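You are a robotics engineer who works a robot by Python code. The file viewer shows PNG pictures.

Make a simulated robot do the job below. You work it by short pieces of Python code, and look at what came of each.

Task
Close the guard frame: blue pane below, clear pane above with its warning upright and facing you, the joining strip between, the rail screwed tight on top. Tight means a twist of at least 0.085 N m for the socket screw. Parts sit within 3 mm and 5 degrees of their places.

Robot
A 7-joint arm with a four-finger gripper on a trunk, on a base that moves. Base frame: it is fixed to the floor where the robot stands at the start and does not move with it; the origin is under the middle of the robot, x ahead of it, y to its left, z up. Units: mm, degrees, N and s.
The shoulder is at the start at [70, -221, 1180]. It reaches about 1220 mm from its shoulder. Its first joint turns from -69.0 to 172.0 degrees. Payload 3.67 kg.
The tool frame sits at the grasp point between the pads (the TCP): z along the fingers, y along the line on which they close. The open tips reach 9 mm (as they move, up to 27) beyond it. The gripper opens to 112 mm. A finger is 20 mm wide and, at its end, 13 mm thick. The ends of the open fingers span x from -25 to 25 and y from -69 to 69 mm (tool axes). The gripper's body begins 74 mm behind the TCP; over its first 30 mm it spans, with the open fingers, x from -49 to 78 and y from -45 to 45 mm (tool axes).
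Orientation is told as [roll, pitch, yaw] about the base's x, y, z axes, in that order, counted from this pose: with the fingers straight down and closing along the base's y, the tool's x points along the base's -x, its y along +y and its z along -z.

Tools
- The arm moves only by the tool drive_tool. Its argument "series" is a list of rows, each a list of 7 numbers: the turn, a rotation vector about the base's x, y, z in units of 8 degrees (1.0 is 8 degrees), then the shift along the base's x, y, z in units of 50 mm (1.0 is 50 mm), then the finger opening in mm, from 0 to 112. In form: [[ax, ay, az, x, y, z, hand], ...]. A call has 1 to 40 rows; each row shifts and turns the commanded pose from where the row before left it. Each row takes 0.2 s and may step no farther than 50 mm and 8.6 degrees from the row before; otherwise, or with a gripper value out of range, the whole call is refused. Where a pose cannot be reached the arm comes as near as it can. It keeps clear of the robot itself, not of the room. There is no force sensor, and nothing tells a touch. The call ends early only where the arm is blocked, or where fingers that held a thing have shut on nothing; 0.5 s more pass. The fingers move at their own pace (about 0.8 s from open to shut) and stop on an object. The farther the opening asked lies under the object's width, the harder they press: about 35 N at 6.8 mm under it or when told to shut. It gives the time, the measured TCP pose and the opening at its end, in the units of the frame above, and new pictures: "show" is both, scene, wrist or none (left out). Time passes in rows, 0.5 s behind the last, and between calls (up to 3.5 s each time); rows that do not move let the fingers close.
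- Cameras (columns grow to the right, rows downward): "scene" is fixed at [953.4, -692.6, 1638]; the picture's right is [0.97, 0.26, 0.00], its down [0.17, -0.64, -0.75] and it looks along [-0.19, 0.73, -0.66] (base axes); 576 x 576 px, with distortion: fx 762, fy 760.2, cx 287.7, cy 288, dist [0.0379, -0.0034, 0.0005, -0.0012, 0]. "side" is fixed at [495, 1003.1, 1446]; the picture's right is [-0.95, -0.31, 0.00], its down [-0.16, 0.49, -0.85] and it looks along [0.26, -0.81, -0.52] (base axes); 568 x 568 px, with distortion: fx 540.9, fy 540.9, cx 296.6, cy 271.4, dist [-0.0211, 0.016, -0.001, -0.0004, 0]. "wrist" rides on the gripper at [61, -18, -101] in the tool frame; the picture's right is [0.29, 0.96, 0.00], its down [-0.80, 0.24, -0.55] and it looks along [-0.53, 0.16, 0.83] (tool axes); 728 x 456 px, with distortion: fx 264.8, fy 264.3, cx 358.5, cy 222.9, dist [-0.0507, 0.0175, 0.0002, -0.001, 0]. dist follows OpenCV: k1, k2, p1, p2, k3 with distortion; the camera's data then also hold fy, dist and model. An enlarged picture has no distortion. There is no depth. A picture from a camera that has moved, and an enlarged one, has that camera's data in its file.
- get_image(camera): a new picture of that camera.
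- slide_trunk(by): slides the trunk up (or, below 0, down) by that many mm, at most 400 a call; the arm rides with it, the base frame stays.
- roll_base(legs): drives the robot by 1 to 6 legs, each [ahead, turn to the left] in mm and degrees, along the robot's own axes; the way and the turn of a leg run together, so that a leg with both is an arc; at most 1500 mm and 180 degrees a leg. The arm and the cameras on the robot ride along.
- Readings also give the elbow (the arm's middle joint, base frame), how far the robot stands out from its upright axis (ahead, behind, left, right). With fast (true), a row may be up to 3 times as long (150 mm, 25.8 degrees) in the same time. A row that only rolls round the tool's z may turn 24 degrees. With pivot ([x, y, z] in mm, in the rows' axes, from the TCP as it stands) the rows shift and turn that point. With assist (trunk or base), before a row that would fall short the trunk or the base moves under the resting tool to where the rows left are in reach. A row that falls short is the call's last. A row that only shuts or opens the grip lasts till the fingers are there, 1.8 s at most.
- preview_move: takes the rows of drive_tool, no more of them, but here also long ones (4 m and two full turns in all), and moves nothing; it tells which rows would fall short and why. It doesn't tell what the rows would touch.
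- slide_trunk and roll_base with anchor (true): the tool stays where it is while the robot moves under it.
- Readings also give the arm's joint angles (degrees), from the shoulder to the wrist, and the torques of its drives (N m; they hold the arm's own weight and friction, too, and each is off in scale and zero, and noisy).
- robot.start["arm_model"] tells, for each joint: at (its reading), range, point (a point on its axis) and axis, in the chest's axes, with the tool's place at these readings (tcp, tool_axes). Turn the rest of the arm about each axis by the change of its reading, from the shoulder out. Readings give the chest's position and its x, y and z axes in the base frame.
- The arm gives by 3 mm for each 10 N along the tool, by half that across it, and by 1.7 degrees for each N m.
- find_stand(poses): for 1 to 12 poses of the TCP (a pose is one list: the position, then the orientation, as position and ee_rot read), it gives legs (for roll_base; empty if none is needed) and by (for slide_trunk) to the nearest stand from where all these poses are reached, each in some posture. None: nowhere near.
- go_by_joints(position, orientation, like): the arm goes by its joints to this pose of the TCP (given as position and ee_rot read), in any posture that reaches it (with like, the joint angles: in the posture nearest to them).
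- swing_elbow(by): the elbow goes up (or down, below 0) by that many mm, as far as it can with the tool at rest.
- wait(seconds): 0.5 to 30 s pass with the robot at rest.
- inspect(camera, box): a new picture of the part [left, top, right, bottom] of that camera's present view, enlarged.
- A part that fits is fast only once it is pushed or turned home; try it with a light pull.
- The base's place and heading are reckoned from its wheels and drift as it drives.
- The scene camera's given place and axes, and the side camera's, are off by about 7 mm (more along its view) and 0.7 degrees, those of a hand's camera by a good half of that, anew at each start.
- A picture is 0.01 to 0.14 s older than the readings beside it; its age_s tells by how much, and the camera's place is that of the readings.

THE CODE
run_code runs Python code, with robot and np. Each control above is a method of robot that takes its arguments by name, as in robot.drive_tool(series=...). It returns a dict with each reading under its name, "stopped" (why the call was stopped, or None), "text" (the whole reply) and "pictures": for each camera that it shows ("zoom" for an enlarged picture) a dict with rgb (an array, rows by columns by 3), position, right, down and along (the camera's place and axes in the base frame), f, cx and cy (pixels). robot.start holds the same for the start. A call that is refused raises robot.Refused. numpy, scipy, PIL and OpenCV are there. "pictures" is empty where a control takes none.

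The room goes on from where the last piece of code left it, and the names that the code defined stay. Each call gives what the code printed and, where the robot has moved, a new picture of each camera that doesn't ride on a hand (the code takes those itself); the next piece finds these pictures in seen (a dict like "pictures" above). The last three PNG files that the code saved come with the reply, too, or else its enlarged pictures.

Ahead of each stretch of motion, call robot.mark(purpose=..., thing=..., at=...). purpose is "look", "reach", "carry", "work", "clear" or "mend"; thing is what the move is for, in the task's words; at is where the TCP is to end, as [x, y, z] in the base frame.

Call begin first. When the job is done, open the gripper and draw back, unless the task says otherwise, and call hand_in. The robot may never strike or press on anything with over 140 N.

Request:
begin()

```text
The code runs in /workdir/runs/start0.
time: 0.0
position: [468.0, 230.5, 1148.5]
ee_rot: [0.0, -0.1, 0.0]
grip_width: 111.9
joint angles: [122.8, 6.1, 83.6, 110.4, 120.3, 77.1, -81.0]
joint torques: [41.52, 8.12, 22.8, -6.0, -0.03, -0.09, -0.03]
elbow: [510.0, -245.5, 1460.1]
trunk travel left (down, up): [-628.0, 212.0]
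robot x, y, heading: [-1.1, -1.4, 0.1]
stands out: [597.0, 280.0, 309.0, 318.0]
chest position: [0.6, 0.3, 1180.8]
chest axes: [[1.0, 0.0, -0.0002], [0.0, 1.0, 0.0001], [0.0002, -0.0001, 1.0]]
at 0 s; pictures: scene, side
```

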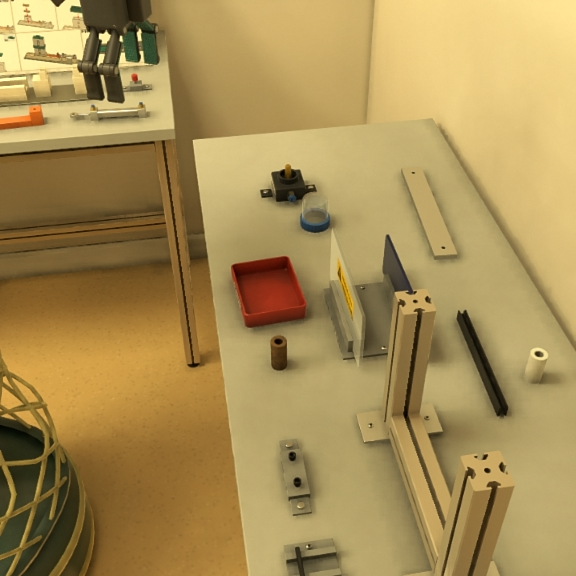

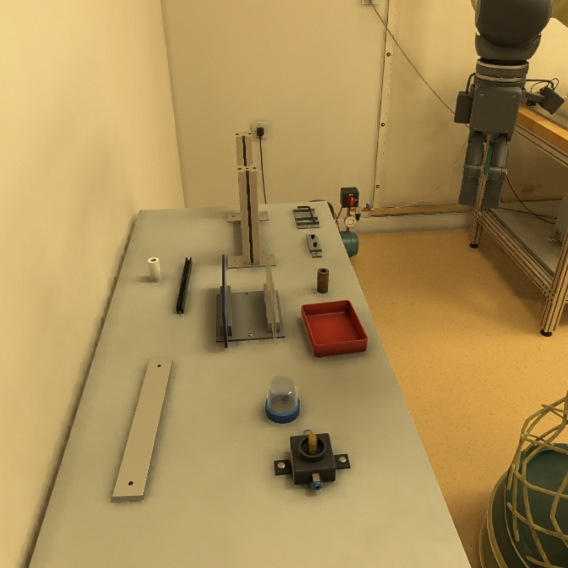

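```python
import json
print({k:(v if k not in('pictures',) else list(v.keys())) for k,v in robot.start.items()})
from PIL import Image
def save(p,name):
    Image.fromarray(np.asarray(p['rgb']).astype(np.uint8)).save(name)
r=robot.inspect(camera='scene',box=[256,400,432,576]); save(r['pictures']['zoom'],'a.png')
print({k:v for k,v in r['pictures']['zoom'].items() if k!='rgb'}, r['pictures']['zoom']['rgb'].shape)
r=robot.inspect(camera='side',box=[200,110,370,280]); save(r['pictures']['zoom'],'b.png')
r=robot.get_image(camera='wrist'); save(r['pictures']['wrist'],'c.png')
print({k:v for k,v in r['pictures']['wrist'].items() if k!='rgb'})
```

```text
{'stopped': None, 'text': 'time: 0.0\nposition: [468.0, 230.5, 1148.5]\nee_rot: [0.0, -0.1, 0.0]\ngrip_width: 111.9\njoint angles: [122.8, 6.1, 83.6, 110.4, 120.3, 77.1, -81.0]\njoint torques: [41.52, 8.12, 22.8, -6.0, -0.03, -0.09, -0.03]\nelbow: [510.0, -245.5, 1460.1]\ntrunk travel left (down, up): [-628.0, 212.0]\nrobot x, y, heading: [-1.1, -1.4, 0.1]\nstands out: [597.0, 280.0, 309.0, 318.0]\nchest position: [0.6, 0.3, 1180.8]\nchest axes: [[1.0, 0.0, -0.0002], [0.0, 1.0, 0.0001], [0.0002, -0.0001, 1.0]]', 'time': 0.0, 'position': [468.0, 230.5, 1148.5], 'ee_rot': [0.0, -0.1, 0.0], 'grip_width': 111.9, 'joint angles': [122.8, 6.1, 83.6, 110.4, 120.3, 77.1, -81.0], 'joint torques': [41.52, 8.12, 22.8, -6.0, -0.03, -0.09, -0.03], 'elbow': [510.0, -245.5, 1460.1], 'trunk travel left (down, up)': [-628.0, 212.0], 'robot x, y, heading': [-1.1, -1.4, 0.1], 'stands out': [597.0, 280.0, 309.0, 318.0], 'chest position': [0.6, 0.3, 1180.8], 'chest axes': [[1.0, 0.0, -0.0002], [0.0, 1.0, 0.0001], [0.0002, -0.0001, 1.0]], 'pictures': ['scene', 'wrist', 'side'], 'arm_model': {'at': [122.83, 6.11, 83.59, 110.44, 120.32, 77.14, -81.02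], 'range': [[-66.0, 170.0], [-23.0, 147.0], [-147.0, 147.0], [2.0, 144.0], [-164.0, 164.0], [-115.0, 115.0], [-172.0, 172.0]], 'point': [[69.8, -136.0, 0.1], [69.8, -221.3, 0.1], [200.1, -237.9, 84.2], [509.7, -240.5, 279.2], [516.9, -83.6, 263.0], [467.3, 230.7, 190.3], [467.3, 230.7, 135.3]], 'axis': [[0.0, -1.0, 0.0001], [0.5423, -0.0001, -0.8402], [0.8354, -0.1063, 0.5392], [-0.5289, 0.111, 0.8414], [-0.1519, 0.963, -0.2226], [-0.9878, -0.1559, -0.0003], [0.0003, 0.0, -1.0]], 'slides': [False, False, False, False, False, False, False], 'tcp': [467.4, 230.7, -31.2], 'tool_axes': [[-1.0, 0.0001, -0.0003], [0.0001, 1.0, 0.0], [0.0003, 0.0, -1.0]]}}
{'position': array([ 953.4, -692.6, 1638. ]), 'right': array([0.9664, 0.2572, 0.    ]), 'down': array([ 0.1699, -0.6383, -0.7509]), 'along': array([-0.1931,  0.7256, -0.6605]), 'f': 2498.0, 'cx': 103.7, 'cy': -366.1, 'age_s': 0.083} (576, 576, 3)
{'position': array([ 406.8,  211.6, 1250.1]), 'right': array([-2.885e-01,  9.574e-01, -2.000e-04]), 'down': array([0.7969, 0.2402, 0.5543]), 'along': array([ 0.5308,  0.1598, -0.8323]), 'f': 264.8, 'cx': 358.5, 'cy': 222.9, 'fy': 264.3, 'dist': array([-0.0507,  0.0175,  0.0002, -0.001 ,  0.    ]), 'model': 'radial', 'age_s': 0.046}
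at 0 s; pictures: a.png, b.png, c.png
```

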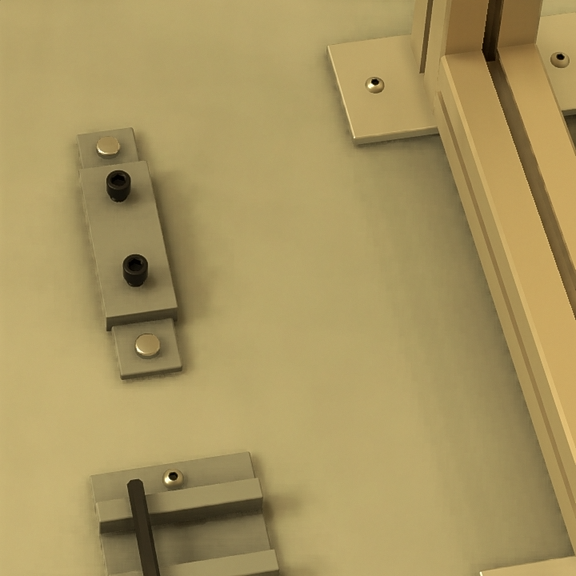

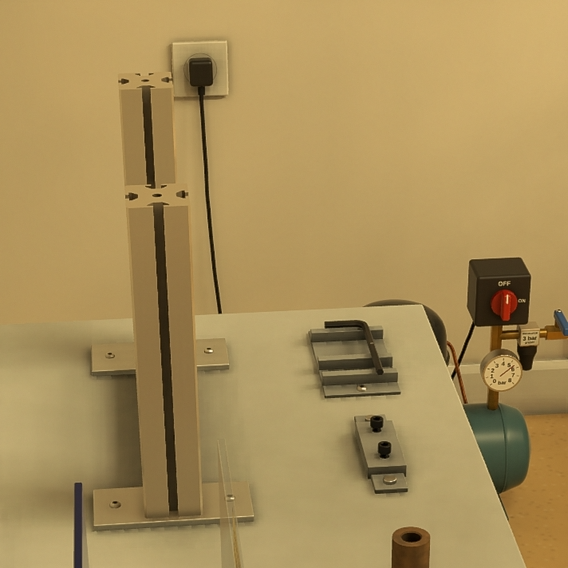

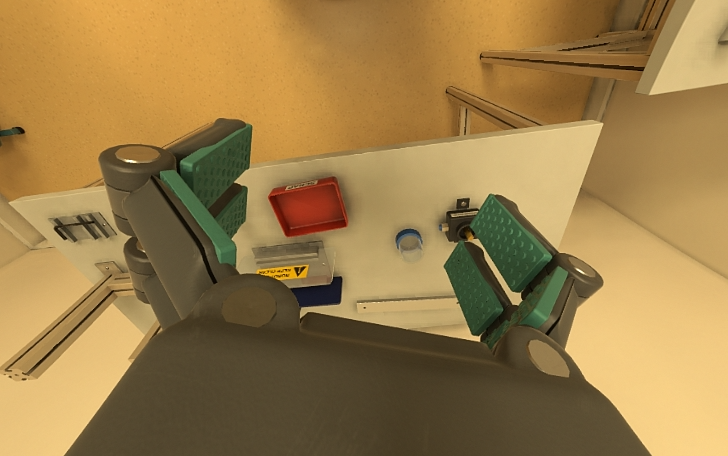

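```python
Z={}
def zoom(cam,box,name=None,rot=False):
    r=robot.inspect(camera=cam,box=box); p=r['pictures']['zoom']
    if name:
        Z[name]=p
        im=Image.fromarray(np.asarray(p['rgb']).astype(np.uint8))
        if rot: im=im.rotate(180)
        im.save(name+'.png')
    return p
zoom('wrist',[240,215,360,315],'a',rot=True)
zoom('scene',[305,220,455,370],'b')
zoom('side',[190,240,310,360],'c')
```

```text
at 0 s; pictures: a.png, b.png, c.png
```

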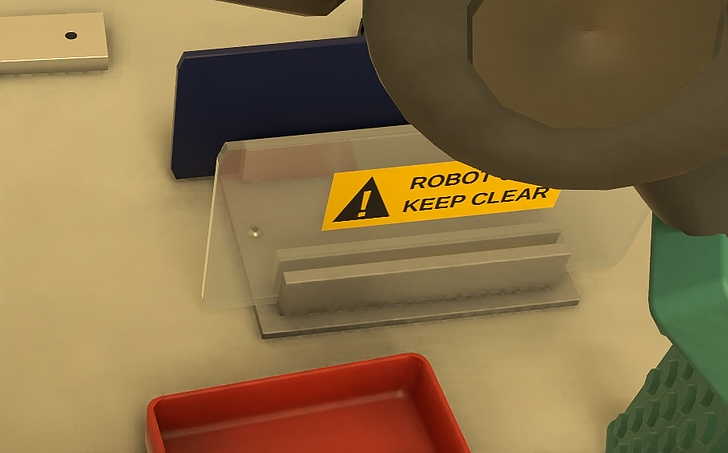

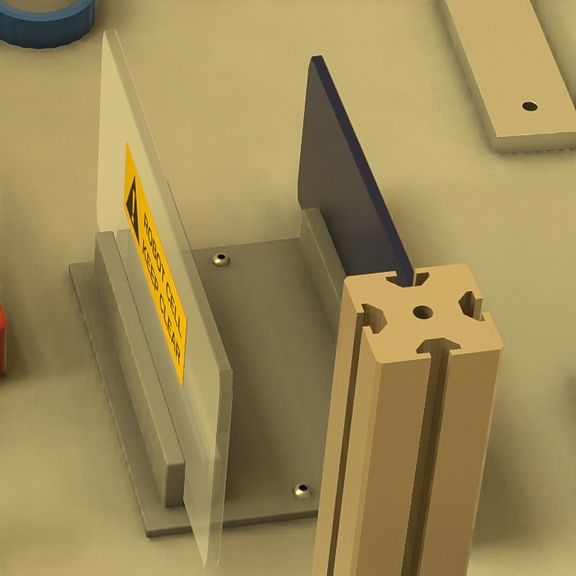

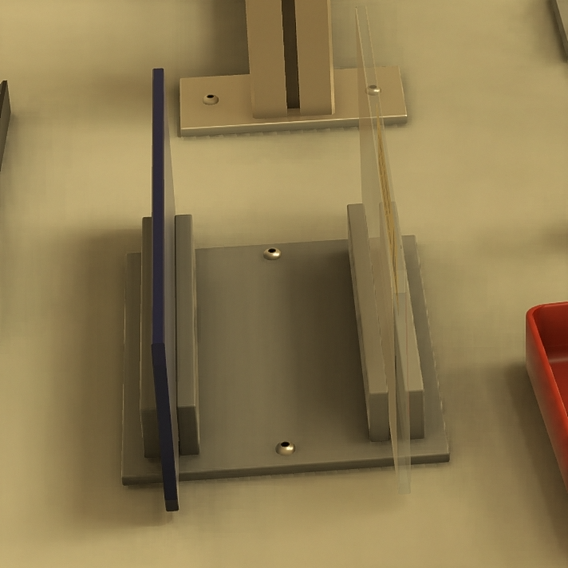

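```python
zoom('scene',[430,305,546,421],'a')
zoom('side',[150,248,222,320],'b')
zoom('side',[70,345,230,505],'c')
```

```text
at 0 s; pictures: a.png, b.png, c.png
```

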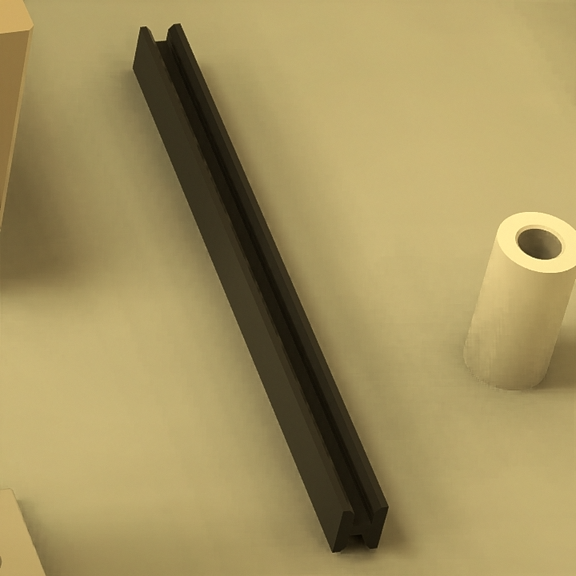

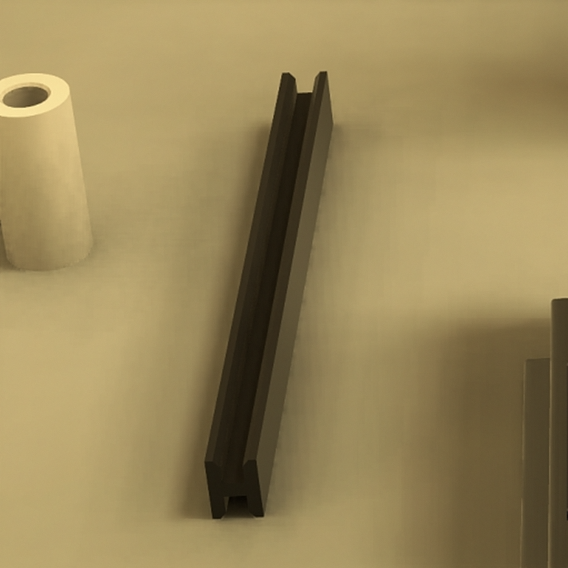

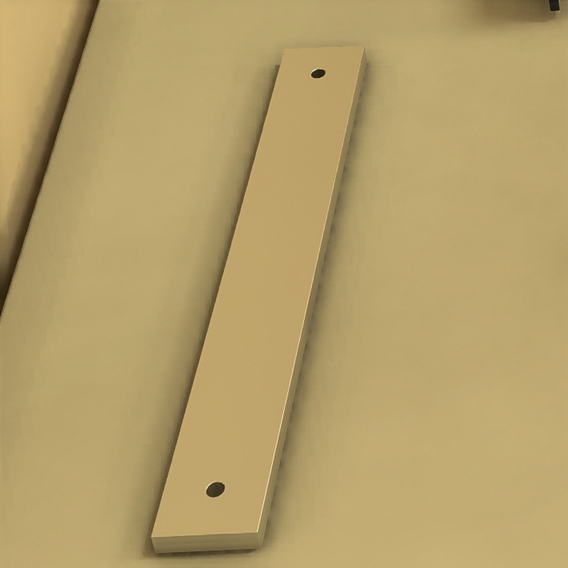

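```python
zoom('scene',[440,430,536,526],'a')
zoom('side',[280,195,350,265],'b')
zoom('wrist',[30,195,150,295],'c',rot=True)
```

```text
at 0 s; pictures: a.png, b.png, c.png
```

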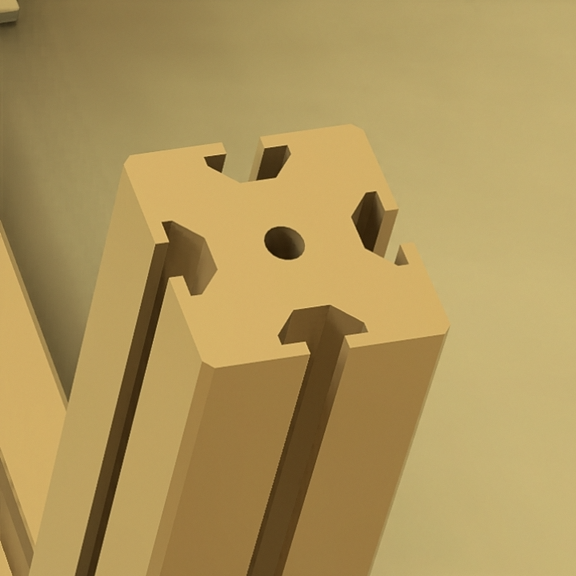

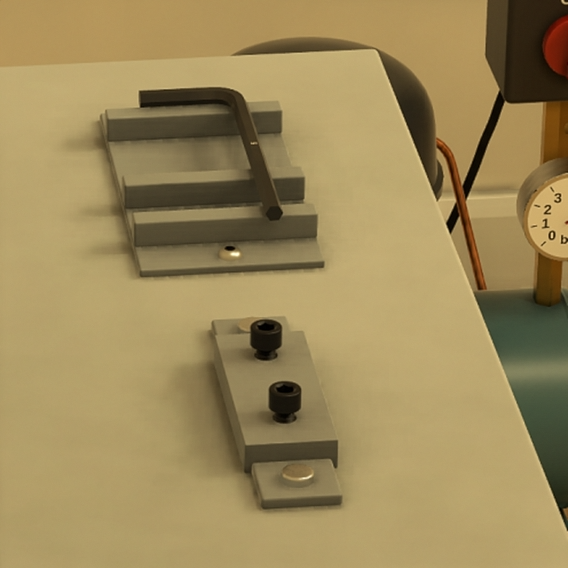

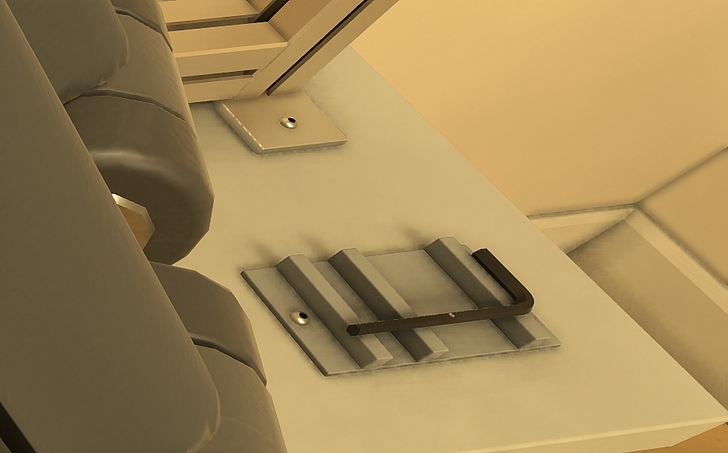

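```python
import time, cv2
from scipy.spatial.transform import Rotation as Rot
from scipy.optimize import least_squares
SIZE={'scene':(576,576),'side':(568,568),'wrist':(728,456)}
R0=np.array([[-1,0,0],[0,1,0],[0,0,-1.]])
def Rtool(e): return Rot.from_euler('xyz',e,degrees=True).as_matrix()@R0
def eul(R): return Rot.from_matrix(R@R0.T).as_euler('xyz',degrees=True)
t=time.time()
r=robot.inspect(camera='scene',box=[0,0,96,96]); print(time.time()-t, r.keys(), r['text'])
p=r['pictures']['zoom'];print({k:v for k,v in p.items() if k!='rgb'})
r=robot.inspect(camera='wrist',box=[0,0,121,76]); print(time.time()-t, r.keys(), r['text'])
p=r['pictures']['zoom'];print({k:v for k,v in p.items() if k!='rgb'},p['rgb'].shape)
r=robot.inspect(camera='wrist',box=[300,200,400,300]); print(time.time()-t, r.keys(), r['text'])
p=r['pictures']['zoom'];print({k:v for k,v in p.items() if k!='rgb'},p['rgb'].shape)
for c in ['scene','side','wrist']: print({k:v for k,v in robot.start['pictures'][c].items() if k!='rgb'})
```

```text
0.9793767929077148 dict_keys(['stopped', 'text', '6.03 times; it has an f, cx and cy of its own', 'pictures']) 6.03 times; it has an f, cx and cy of its own
{'position': array([ 953.4, -692.6, 1638. ]), 'right': array([0.9664, 0.2572, 0.    ]), 'down': array([ 0.1699, -0.6383, -0.7509]), 'along': array([-0.1931,  0.7256, -0.6605]), 'f': 4591.8, 'cx': 1719.7, 'cy': 1726.5, 'age_s': 0.083}
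1.6246278285980225 dict_keys(['stopped', 'text', '5.62 times; it has an f, cx and cy of its own', 'pictures']) 5.62 times; it has an f, cx and cy of its own
{'position': array([ 406.8,  211.6, 1250.1]), 'right': array([-2.885e-01,  9.574e-01, -2.000e-04]), 'down': array([0.7969, 0.2402, 0.5543]), 'along': array([ 0.5308,  0.1598, -0.8323]), 'f': 1488.6, 'cx': 2083.6, 'cy': 1300.9, 'age_s': 0.046} (453, 728, 3)
2.426098585128784 dict_keys(['stopped', 'text', '4.51 times; it has an f, cx and cy of its own', 'pictures']) 4.51 times; it has an f, cx and cy of its own
{'position': array([ 406.8,  211.6, 1250.1]), 'right': array([-2.885e-01,  9.574e-01, -2.000e-04]), 'down': array([0.7969, 0.2402, 0.5543]), 'along': array([ 0.5308,  0.1598, -0.8323]), 'f': 1193.1, 'cx': 402.3, 'cy': 103.4, 'age_s': 0.046} (453, 728, 3)
{'position': array([ 953.4, -692.6, 1638. ]), 'right': array([0.9664, 0.2572, 0.    ]), 'down': array([ 0.1699, -0.6383, -0.7509]), 'along': array([-0.1931,  0.7256, -0.6605]), 'f': 762.0, 'cx': 287.7, 'cy': 288.0, 'fy': 760.2, 'dist': array([ 0.0379, -0.0034,  0.0005, -0.0012,  0.    ]), 'model': 'radial', 'age_s': 0.083}
{'position': array([ 495. , 1003.1, 1446. ]), 'right': array([-0.9521, -0.3059,  0.    ]), 'down': array([-0.1587,  0.4939, -0.8549]), 'along': array([ 0.2615, -0.8139, -0.5188]), 'f': 540.9, 'cx': 296.6, 'cy': 271.4, 'fy': 540.9, 'dist': array([-0.0211,  0.016 , -0.001 , -0.0004,  0.    ]), 'model': 'radial', 'age_s': 0.096}
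{'position': array([ 406.8,  211.6, 1250.1]), 'right': array([-2.885e-01,  9.574e-01, -2.000e-04]), 'down': array([0.7969, 0.2402, 0.5543]), 'along': array([ 0.5308,  0.1598, -0.8323]), 'f': 264.8, 'cx': 358.5, 'cy': 222.9, 'fy': 264.3, 'dist': array([-0.0507,  0.0175,  0.0002, -0.001 ,  0.    ]), 'model': 'radial', 'age_s': 0.046}
at 0 s; pictures: 014_zoom.png, 015_zoom.png, 016_zoom.png
```

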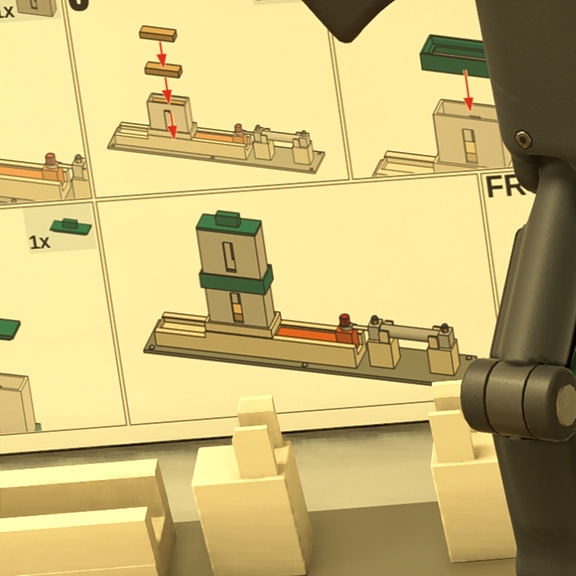

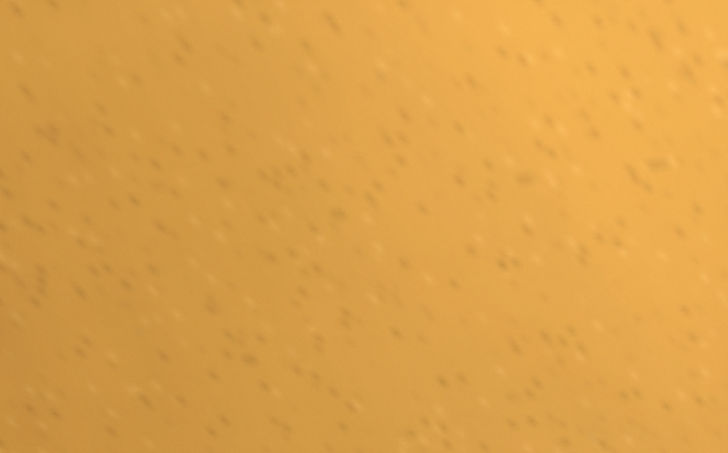

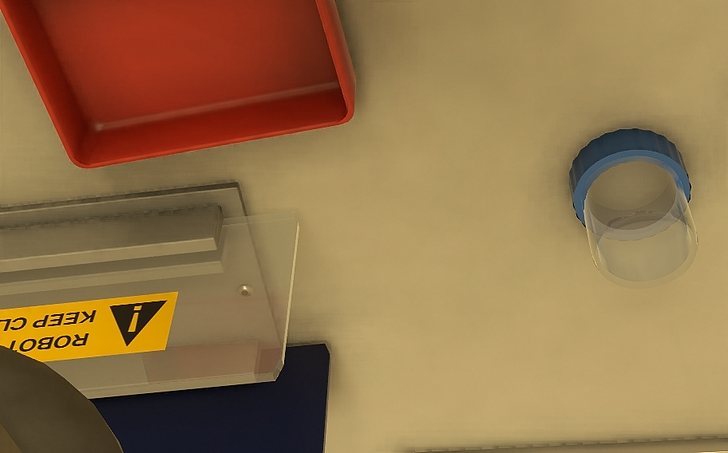

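```python
F0={'scene':762.0,'side':540.9,'wrist':264.8}
state=dict(robot.start)
M={}
def mosaic(cam,box,name,mag=6):
    W,H=SIZE[cam]
    tw,th=W/mag,H/mag
    l,t,r_,b=box
    nx=max(1,int(np.ceil((r_-l-tw)/(tw*0.88)))+1); ny=max(1,int(np.ceil((b-t-th)/(th*0.88)))+1)
    xs=np.linspace(l,r_-tw,nx) if nx>1 else [(l+r_-tw)/2]; ys=np.linspace(t,b-th,ny) if ny>1 else [(t+b-th)/2]
    tiles=[]
    for y in ys:
        for x in xs:
            x=float(np.clip(x,0,W-tw)); y=float(np.clip(y,0,H-th))
            tiles.append(robot.inspect(camera=cam,box=[int(round(x)),int(round(y)),int(round(x+tw)),int(round(y+th))])['pictures']['zoom'])
    F=F0[cam]*mag
    ex=[]
    for p in tiles:
        h,w=p['rgb'].shape[:2]
        ex.append([(-p['cx'])/p['f'],(-p['cy'])/p['f'],(w-1-p['cx'])/p['f'],(h-1-p['cy'])/p['f']])
    ex=np.array(ex); x0,y0=np.floor(ex[:,:2].min(0)*F); x1,y1=np.ceil(ex[:,2:].max(0)*F)
    ww,hh=int(x1-x0+1),int(y1-y0+1)
    acc=np.zeros((hh,ww,3),np.float32); wt=np.zeros((hh,ww),np.float32)
    for p in tiles:
        h,w=p['rgb'].shape[:2]; s=F/p['f']
        A=np.array([[s,0,-p['cx']*s-x0],[0,s,-p['cy']*s-y0]])
        m=np.minimum(np.minimum(np.arange(h),np.arange(h)[::-1])[:,None],np.minimum(np.arange(w),np.arange(w)[::-1])[None,:]).astype(np.float32)
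        m=np.clip(m-1,0,40)
        wm=cv2.warpAffine(m,A,(ww,hh),flags=cv2.INTER_LINEAR)
        acc+=cv2.warpAffine(np.asarray(p['rgb']).astype(np.float32),A,(ww,hh),flags=cv2.INTER_CUBIC,borderMode=cv2.BORDER_REPLICATE)*wm[...,None]; wt+=wm
    rgb=np.clip(acc/np.maximum(wt,1e-6)[...,None],0,255).astype(np.uint8)
    p=tiles[0]
    m=dict(cam=cam,rgb=rgb,f=F,cx=-x0,cy=-y0,position=np.array(p['position']),right=np.array(p['right']),down=np.array(p['down']),along=np.array(p['along']),tcp=np.array(state['position']),rot=np.array(state['ee_rot']),base=state['robot x, y, heading'])
    M[name]=m
    return m
from PIL import ImageDraw
def crop(name,c,half=100,scale=3,pts=None,grid=None,gain=1.0,gamma=1.0):
    m=M[name]; hx,hy=(half,half) if np.isscalar(half) else half
    x0,y0=int(round(c[0]-hx)),int(round(c[1]-hy))
    A=np.array([[scale,0,-x0*scale],[0,scale,-y0*scale]],float)
    src=m['rgb'] if scale>=0.7 else cv2.GaussianBlur(m['rgb'],(0,0),0.4/scale)
    im=cv2.warpAffine(src,A,(int(2*hx*scale),int(2*hy*scale)),flags=cv2.INTER_CUBIC)
    if gain!=1 or gamma!=1: im=np.clip(255*gain*(im/255.)**gamma,0,255).astype(np.uint8)
    im=Image.fromarray(im); d=ImageDraw.Draw(im)
    if grid is None: grid=min([g for g in (5,10,20,50,100,200,500) if g*scale>=45])
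    for x in range(int(np.ceil(x0/grid))*grid,int(x0+2*hx),grid):
        X=(x-x0)*scale; d.line([(X,0),(X,7)],fill=(255,255,255)); d.text((X+2,6),str(x),fill=(0,255,255))
        for y in range(int(np.ceil(y0/grid))*grid,int(y0+2*hy),grid):
            Y=(y-y0)*scale; d.point([(X,Y),(X+1,Y),(X-1,Y),(X,Y+1),(X,Y-1)],fill=(0,255,255))
    for y in range(int(np.ceil(y0/grid))*grid,int(y0+2*hy),grid):
        Y=(y-y0)*scale; d.line([(0,Y),(7,Y)],fill=(255,255,255)); d.text((8,Y-5),str(y),fill=(0,255,255))
    if pts is not None:
        for q in pts:
            X,Y=(q[0]-x0)*scale,(q[1]-y0)*scale
            d.line([(X-6,Y),(X-2,Y)],fill=(255,0,0));d.line([(X+2,Y),(X+6,Y)],fill=(255,0,0)); d.line([(X,Y-6),(X,Y-2)],fill=(255,0,0));d.line([(X,Y+2),(X,Y+6)],fill=(255,0,0))
    return im
def whole(name,w=1100,**k):
    h_,w_=M[name]['rgb'].shape[:2]
    return crop(name,(w_/2,h_/2),(w_/2,h_/2),w/max(w_,h_),**k)
def sheet(ims,cols,fn):
    w=max(i.width for i in ims);h=max(i.height for i in ims);rows=(len(ims)+cols-1)//cols
    S=Image.new('RGB',(cols*(w+4),rows*(h+4)))
    for k,i in enumerate(ims): S.paste(i,((k%cols)*(w+4),(k//cols)*(h+4)))
    S.save(fn)
t=time.time()
mosaic('scene',[215,150,570,576],'sc0'); print(time.time()-t)
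mosaic('side',[100,120,380,510],'sd0'); print(time.time()-t)
mosaic('wrist',[0,160,500,400],'w0'); print(time.time()-t)
whole('sc0').save('a.png');whole('sd0').save('b.png');whole('w0',1500).save('c.png')
```

```text
25.498406171798706
44.333128690719604
67.09376931190491
at 0 s; pictures: a.png, b.png, c.png
```

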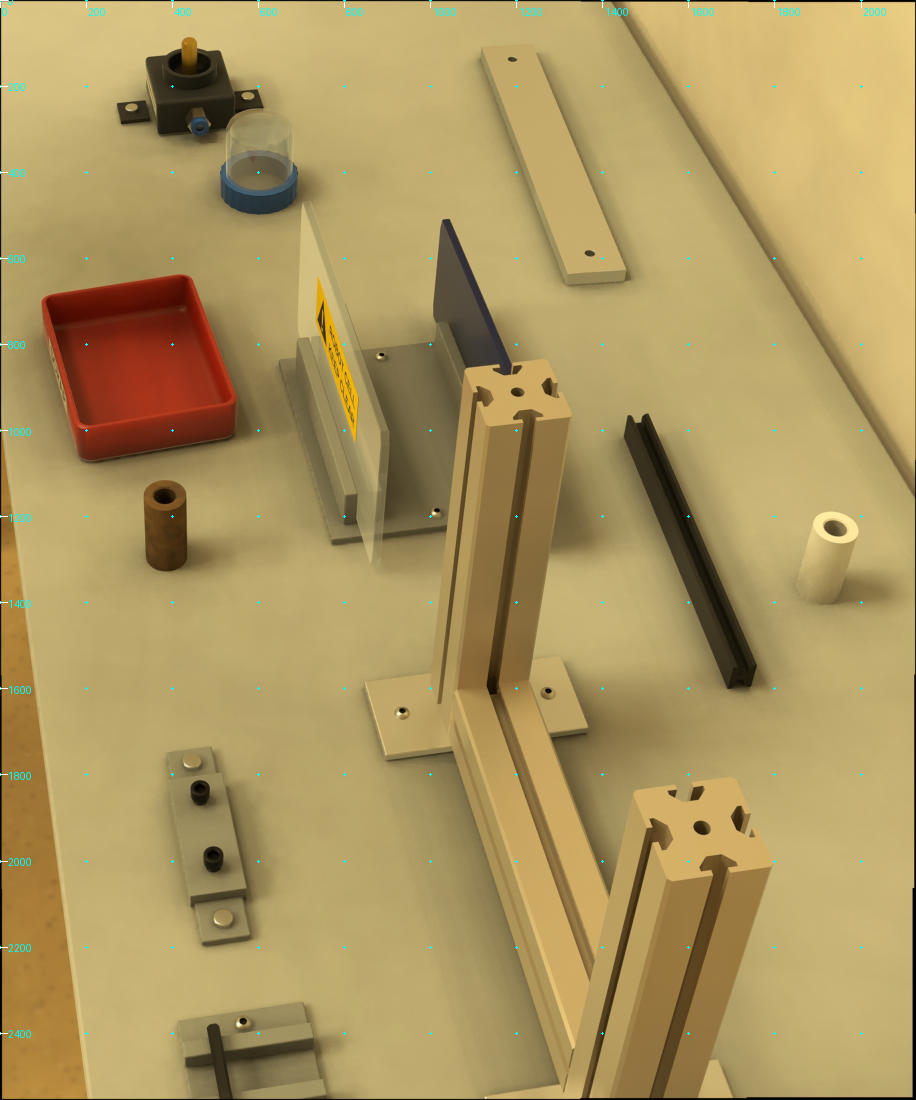

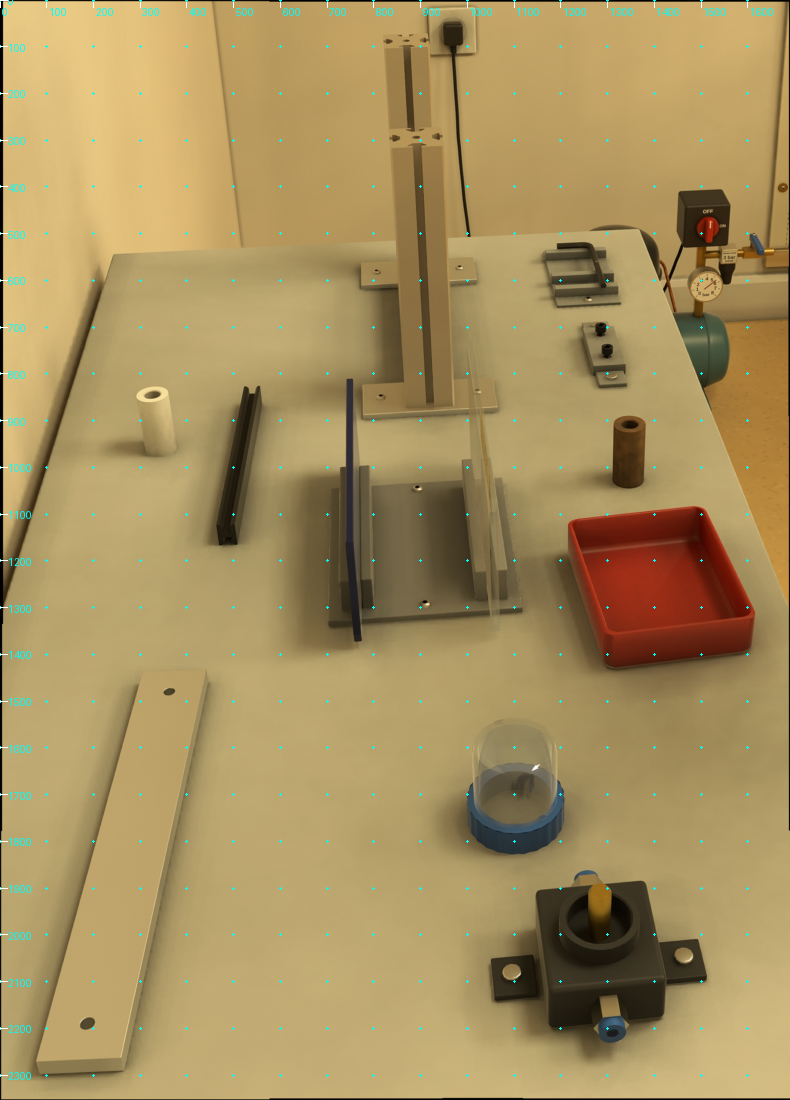

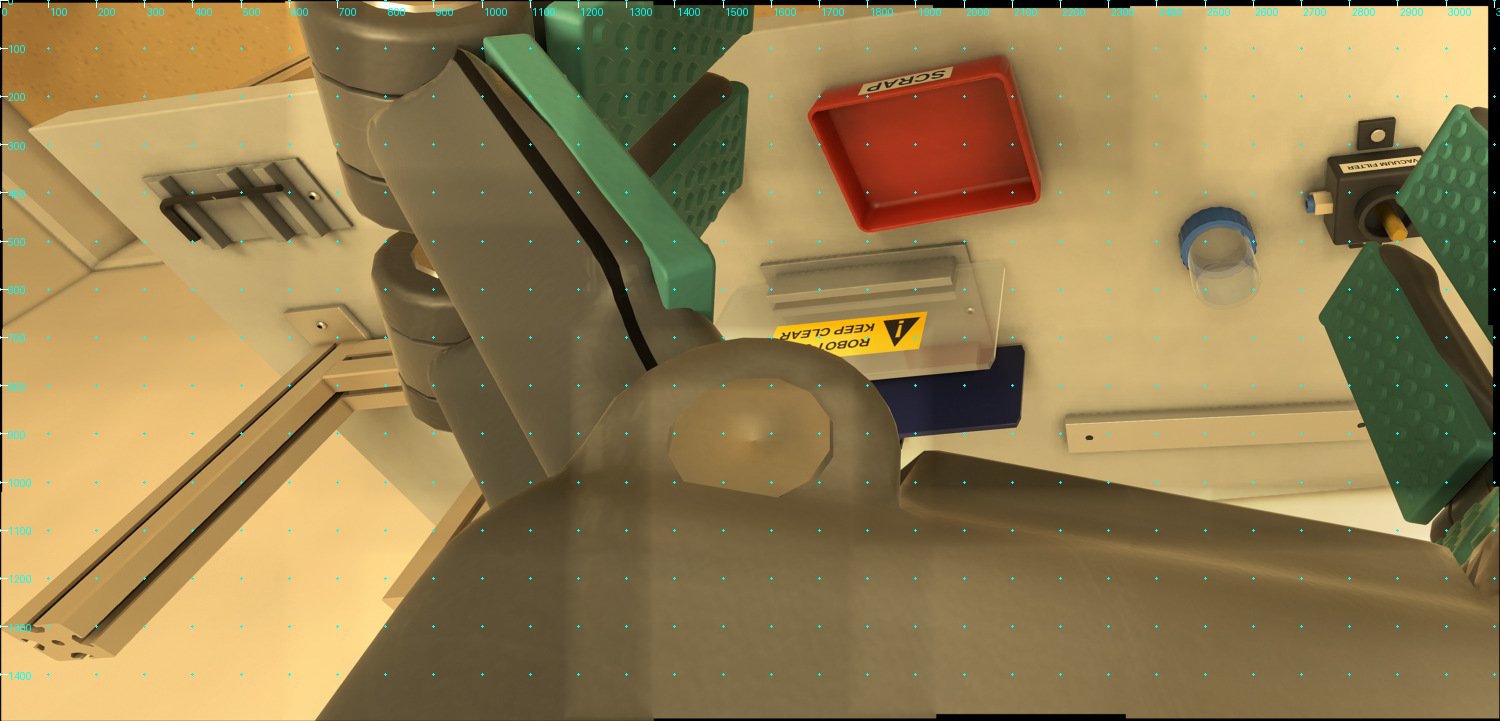

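```python
from scipy import ndimage as ndi
def blob(name,c,r=20,dark=True,frac=0.5):
    m=M[name]; x0,y0=int(round(c[0]))-r,int(round(c[1]))-r
    g=m['rgb'][y0:y0+2*r+1,x0:x0+2*r+1].astype(np.float32).mean(2)
    g=cv2.resize(g,None,fx=4,fy=4,interpolation=cv2.INTER_CUBIC)
    if not dark: g=255-g
    n=g.shape[0]; cc=n//2; k=12
    sub=g[cc-k:cc+k+1,cc-k:cc+k+1]; iy,ix=np.unravel_index(sub.argmin(),sub.shape); iy+=cc-k; ix+=cc-k
    bg=np.median(np.r_[g[0],g[-1],g[:,0],g[:,-1]]); th=g[iy,ix]+(bg-g[iy,ix])*frac
    lab,_=ndi.label(g<th); mk=ndi.binary_fill_holes(lab==lab[iy,ix])
    cy,cx=ndi.center_of_mass(mk)
    return np.array([x0+(cx+0.5)/4-0.5,y0+(cy+0.5)/4-0.5])
G={'hA':{'sc0':(1203,910),'sd0':(891,293)},
'hB':{'sc0':(1632,1922),'sd0':(871,87),'w0':(121,1332)},
'r1':{'sc0':(1371,588),'sd0':(362,1479),'w0':(2259,908)},
'r2':{'sc0':(1191,137),'sd0':(187,2189),'w0':(2824,882)},
'k1':{'sc0':(566,2372),'sd0':(1260,638),'w0':(646,406)},
'rk1':{'sc0':(1016,1185),'sd0':(894,1042)},
'rk2':{'sc0':(887,824),'sd0':(911,1288),'w0':(2012,646)},
'fA1':{'sc0':(935,1652),'sd0':(1023,836)},
'fA2':{'sc0':(1275,1606),'sd0':(815,847)},
'fB1':{'sd0':(983,570),'w0':(665,676)},
'tb':{'sc0':(382,1152),'sd0':(1347,907)},
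'tw':{'sc0':(1941,1227),'sd0':(326,844)},
'v1':{'sc0':(305,249),'sd0':(1463,2043),'w0':(2858,281)},
'v2':{'sc0':(577,223),'sd0':(1095,2078)},
's1':{'sc0':(446,1768),'sd0':(1309,805)}}
OBS={}
def lab(im,t):
    ImageDraw.Draw(im).text((30,im.height-14),t,fill=(255,255,255)); return im
ims=[]
for k,v in G.items():
    for n,c in v.items():
        rr=28 if k[0] in 'hrt' and k[1]!='k' else 12
        q=blob(n,c,rr,frac=0.62 if rr==28 else 0.4) if k[0] not in 'vs' else np.array(c,float)
        OBS[(k,n)]=q
        ims.append(lab(crop(n,c,28,3.5,[q],grid=20),f'{k} {n} {q.round(1)}'))
sheet(ims[:18],6,'a.png');sheet(ims[18:],6,'b.png')
```

```text
at 0 s; pictures: a.png, b.png
```

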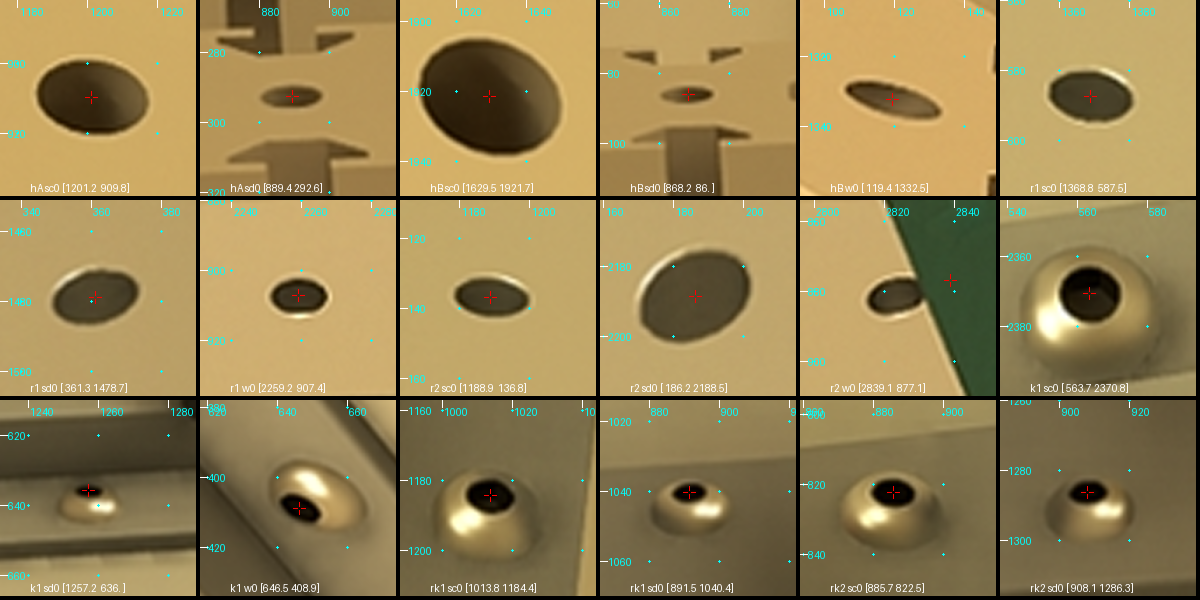

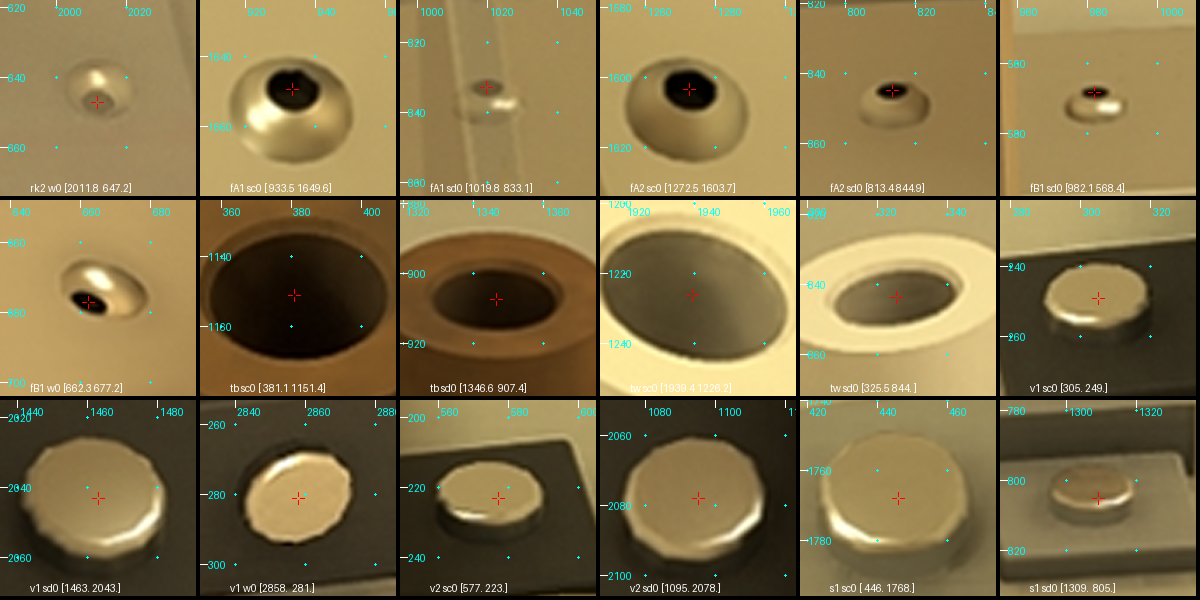

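```python
for k,v in {('r2','w0'):(2823.3,881.3),('v1','sc0'):(304.5,248.2),('v1','sd0'):(1461.8,2043),('v1','w0'):(2858,280.8),('v2','sc0'):(574.8,221.5),('v2','sd0'):(1093.8,2078),('s1','sc0'):(445,1765.8),('s1','sd0'):(1307.3,801.8)}.items(): OBS[k]=np.array(v)
CAL={c:np.zeros(6) for c in SIZE}   # rotvec (rad, camera axes), shift (mm, camera axes)
VIEW={}   # per wrist view: rotvec (base, about tcp), shift
def orth(R):
    u,_,v=np.linalg.svd(R); return u@v
def campose(name,cal=None,view=None):
    m=M[name]; cal=CAL if cal is None else cal; view=VIEW if view is None else view
    if 'Rn' not in m: m['Rn']=orth(np.c_[m['right'],m['down'],m['along']])
    Rn=m['Rn']; d=cal[m['cam']]
    R=Rn@Rot.from_rotvec(d[:3]).as_matrix(); p=m['position']+Rn@d[3:]
    key=m.get('view',name)
    if m['cam']=='wrist' and key in view:
        v=view[key]; Q=Rot.from_rotvec(v[:3]).as_matrix(); R=Q@R; p=m['tcp']+Q@(p-m['tcp'])+v[3:]
    return R,p
def proj(name,P,cp=None):
    m=M[name]; R,p=campose(name) if cp is None else cp; q=(np.asarray(P,float)-p)@R
    return np.stack([m['cx']+m['f']*q[...,0]/q[...,2],m['cy']+m['f']*q[...,1]/q[...,2]],-1)
def ray(name,uv):
    m=M[name]; R,p=campose(name); d=R@np.array([(uv[0]-m['cx'])/m['f'],(uv[1]-m['cy'])/m['f'],1]); return p,d/np.linalg.norm(d)
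def onz(name,uv,z):
    p,d=ray(name,uv); return p+d*(z-p[2])/d[2]
def onplane(name,uv,P,n):
    p,d=ray(name,uv); return p+d*((np.asarray(P)-p)@n)/(d@n)
def tri(obs):
    A=np.zeros((3,3));b=np.zeros(3);rs=[ray(n,uv) for n,uv in obs.items()]
    for p,d in rs:
        Q=np.eye(3)-np.outer(d,d);A+=Q;b+=Q@p
    P=np.linalg.solve(A,b)
    return P,[round(float(np.linalg.norm(np.cross(P-p,d))),2) for p,d in rs]
PT={}
EQZ=[('hA','hB'),('r1','r2'),('v1','v2'),('rk1','rk2'),('fA1','fA2'),('fA1','fB1')]
SIGV=[np.radians(0.08),0.4]
def BA(verbose=True):
    names=sorted({k for k,n in OBS if sum(1 for kk,_ in OBS if kk==k)>1})
    used=sorted({n for k,n in OBS if k in names})
    wv=sorted({M[n].get('view',n) for n in used if M[n]['cam']=='wrist'})
    for k in names:
        if k not in PT: PT[k]=tri({n:uv for (kk,n),uv in OBS.items() if kk==k})[0]
    cams=list(SIZE)
    x0=np.r_[np.concatenate([CAL[c] for c in cams]),np.concatenate([VIEW.get(v,np.zeros(6)) for v in wv]),np.concatenate([PT[k] for k in names])]
    by={n:[k for (k,nn) in OBS if nn==n and k in names] for n in used}
    def unpack(x):
        cal={c:x[6*i:6*i+6] for i,c in enumerate(cams)}
        view={v:x[18+6*i:24+6*i] for i,v in enumerate(wv)}
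        o=18+6*len(wv); pt={k:x[o+3*i:o+3*i+3] for i,k in enumerate(names)}
        return cal,view,pt
    def res(x):
        cal,view,pt=unpack(x); r=[]
        for n in used:
            r.append(((proj(n,np.array([pt[k] for k in by[n]]),campose(n,cal,view))-np.array([OBS[(k,n)] for k in by[n]]))/0.5).ravel())
        for c in cams:
            s=0.55 if c=='wrist' else 1
            r.append(cal[c]/(s*np.array([0.009]*3+[5,5,8])))
        for v in wv: r.append(view[v]/np.array([SIGV[0]]*3+[SIGV[1]]*3))
        r.append([(pt[a][2]-pt[b][2])/0.1 for a,b in EQZ if a in pt and b in pt])
        return np.concatenate(r)
    sc=np.r_[np.tile([1e-3]*3+[1]*3,3+len(wv)),np.ones(3*len(names))]
    s=least_squares(res,x0,x_scale=sc,loss='soft_l1',f_scale=2.5)
    cal,view,pt=unpack(s.x); CAL.update(cal);VIEW.update(view);PT.update(pt)
    C=np.linalg.inv(s.jac.T@s.jac); _,_,sd=unpack(np.sqrt(np.diag(C)))
    if verbose:
        for c in cams: print(c,np.degrees(CAL[c][:3]).round(2),CAL[c][3:].round(1))
        for v in wv: print(v,np.degrees(VIEW[v][:3]).round(2),VIEW[v][3:].round(2))
        for k in names: print(k,PT[k].round(1),'+-',sd[k].round(1),{n:round(float(np.linalg.norm(proj(n,PT[k])-uv)),1) for (kk,n),uv in OBS.items() if kk==k})
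np.set_printoptions(suppress=True,linewidth=160)
BA()
print(np.linalg.norm(PT['hA']-PT['hB']),np.linalg.norm(PT['r1']-PT['r2']))
```

```text
scene [-0.15 -0.54  0.29] [ 8.2 -0.8 -0.3]
side [-0.22  0.15  0.1 ] [-0.1  1.3  8.7]
wrist [-0.31 -0.28  0.28] [ 0.5 -1.4 -4.7]
w0 [ 0.   -0.03 -0.03] [-0.05 -0.    0.01]
fA1 [891.1 -27.1 805.6] +- [3.5 3.  3.6] {'sc0': 0.1, 'sd0': 0.1}
fA2 [964.1   5.7 805.6] +- [3.7 3.1 3.6] {'sc0': 0.1, 'sd0': 0.1}
fB1 [ 989.6 -246.5  805.6] +- [4.1 3.8 3.6] {'sd0': 0.1, 'w0': 0.0}
hA [ 927.5  -10.7 1028.6] +- [3.5 3.  3.1] {'sc0': 0.0, 'sd0': 0.1}
hB [1026.1 -230.  1028.6] +- [4.1 3.8 3.1] {'sc0': 0.0, 'sd0': 0.1, 'w0': 0.1}
k1 [ 852.5 -222.5  803.8] +- [3.6 3.5 3.6] {'sc0': 0.1, 'sd0': 0.1, 'w0': 0.1}
r1 [943.  385.5 807.8] +- [3.5 3.1 3.7] {'sc0': 0.1, 'sd0': 0.1, 'w0': 0.1}
r2 [858.5 610.7 807.8] +- [3.4 3.7 3.7] {'sc0': 0.1, 'sd0': 0.1, 'w0': 0.1}
rk1 [883.8 123.3 805.7] +- [3.4 2.8 3.6] {'sc0': 0.0, 'sd0': 0.1}
rk2 [826.4 251.2 805.7] +- [3.2 2.8 3.6] {'sc0': 0.1, 'sd0': 0.1, 'w0': 0.0}
s1 [791.4 -86.2 804.8] +- [3.3 3.1 3.6] {'sc0': 0.1, 'sd0': 0.2}
tb [737.9  54.8 847.7] +- [3.  2.7 3.5] {'sc0': 0.0, 'sd0': 0.0}
tw [1101.9  123.9  847.5] +- [4.2 3.2 3.6] {'sc0': 0.0, 'sd0': 0.0}
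v1 [592.2 480.9 804.6] +- [2.8 3.  3.6] {'sc0': 0.1, 'sd0': 0.1, 'w0': 0.1}
v2 [672.8 517.1 804.6] +- [2.9 3.2 3.6] {'sc0': 0.2, 'sd0': 0.1}
240.37717149220092 240.47699260537206
at 0 s; pictures: none, as the robot has not moved
```

```python
ims=[crop('sc0',(1037,525),40,5),crop('sd0',(748,825),40,5),crop('sd0',(750,1165),40,5),crop('sd0',(763,1355),40,5),crop('w0',(2110,870),40,5),crop('w0',(2110,730),40,5)]
sheet(ims,3,'a.png')
ims=[crop('sc0',(712,485),40,5),crop('sc0',(893,1000),40,5),crop('sc0',(875,1295),40,5),crop('sd0',(1008,750),40,5),crop('sd0',(1055,1100),40,5),crop('sd0',(1060,1335),40,5)]
sheet(ims,3,'b.png')
ims=[crop('sc0',(1480,990),50,4,gamma=.6),crop('sc0',(1720,1570),50,4,gamma=.6),crop('sd0',(540,850),40,5,gamma=.6),crop('sd0',(486,1140),40,5,gamma=.6),crop('w0',(2050,750),40,5),crop('w0',(2070,550),40,5)]
sheet(ims,3,'c.png')
```

```text
at 0 s; pictures: a.png, b.png, c.png
```

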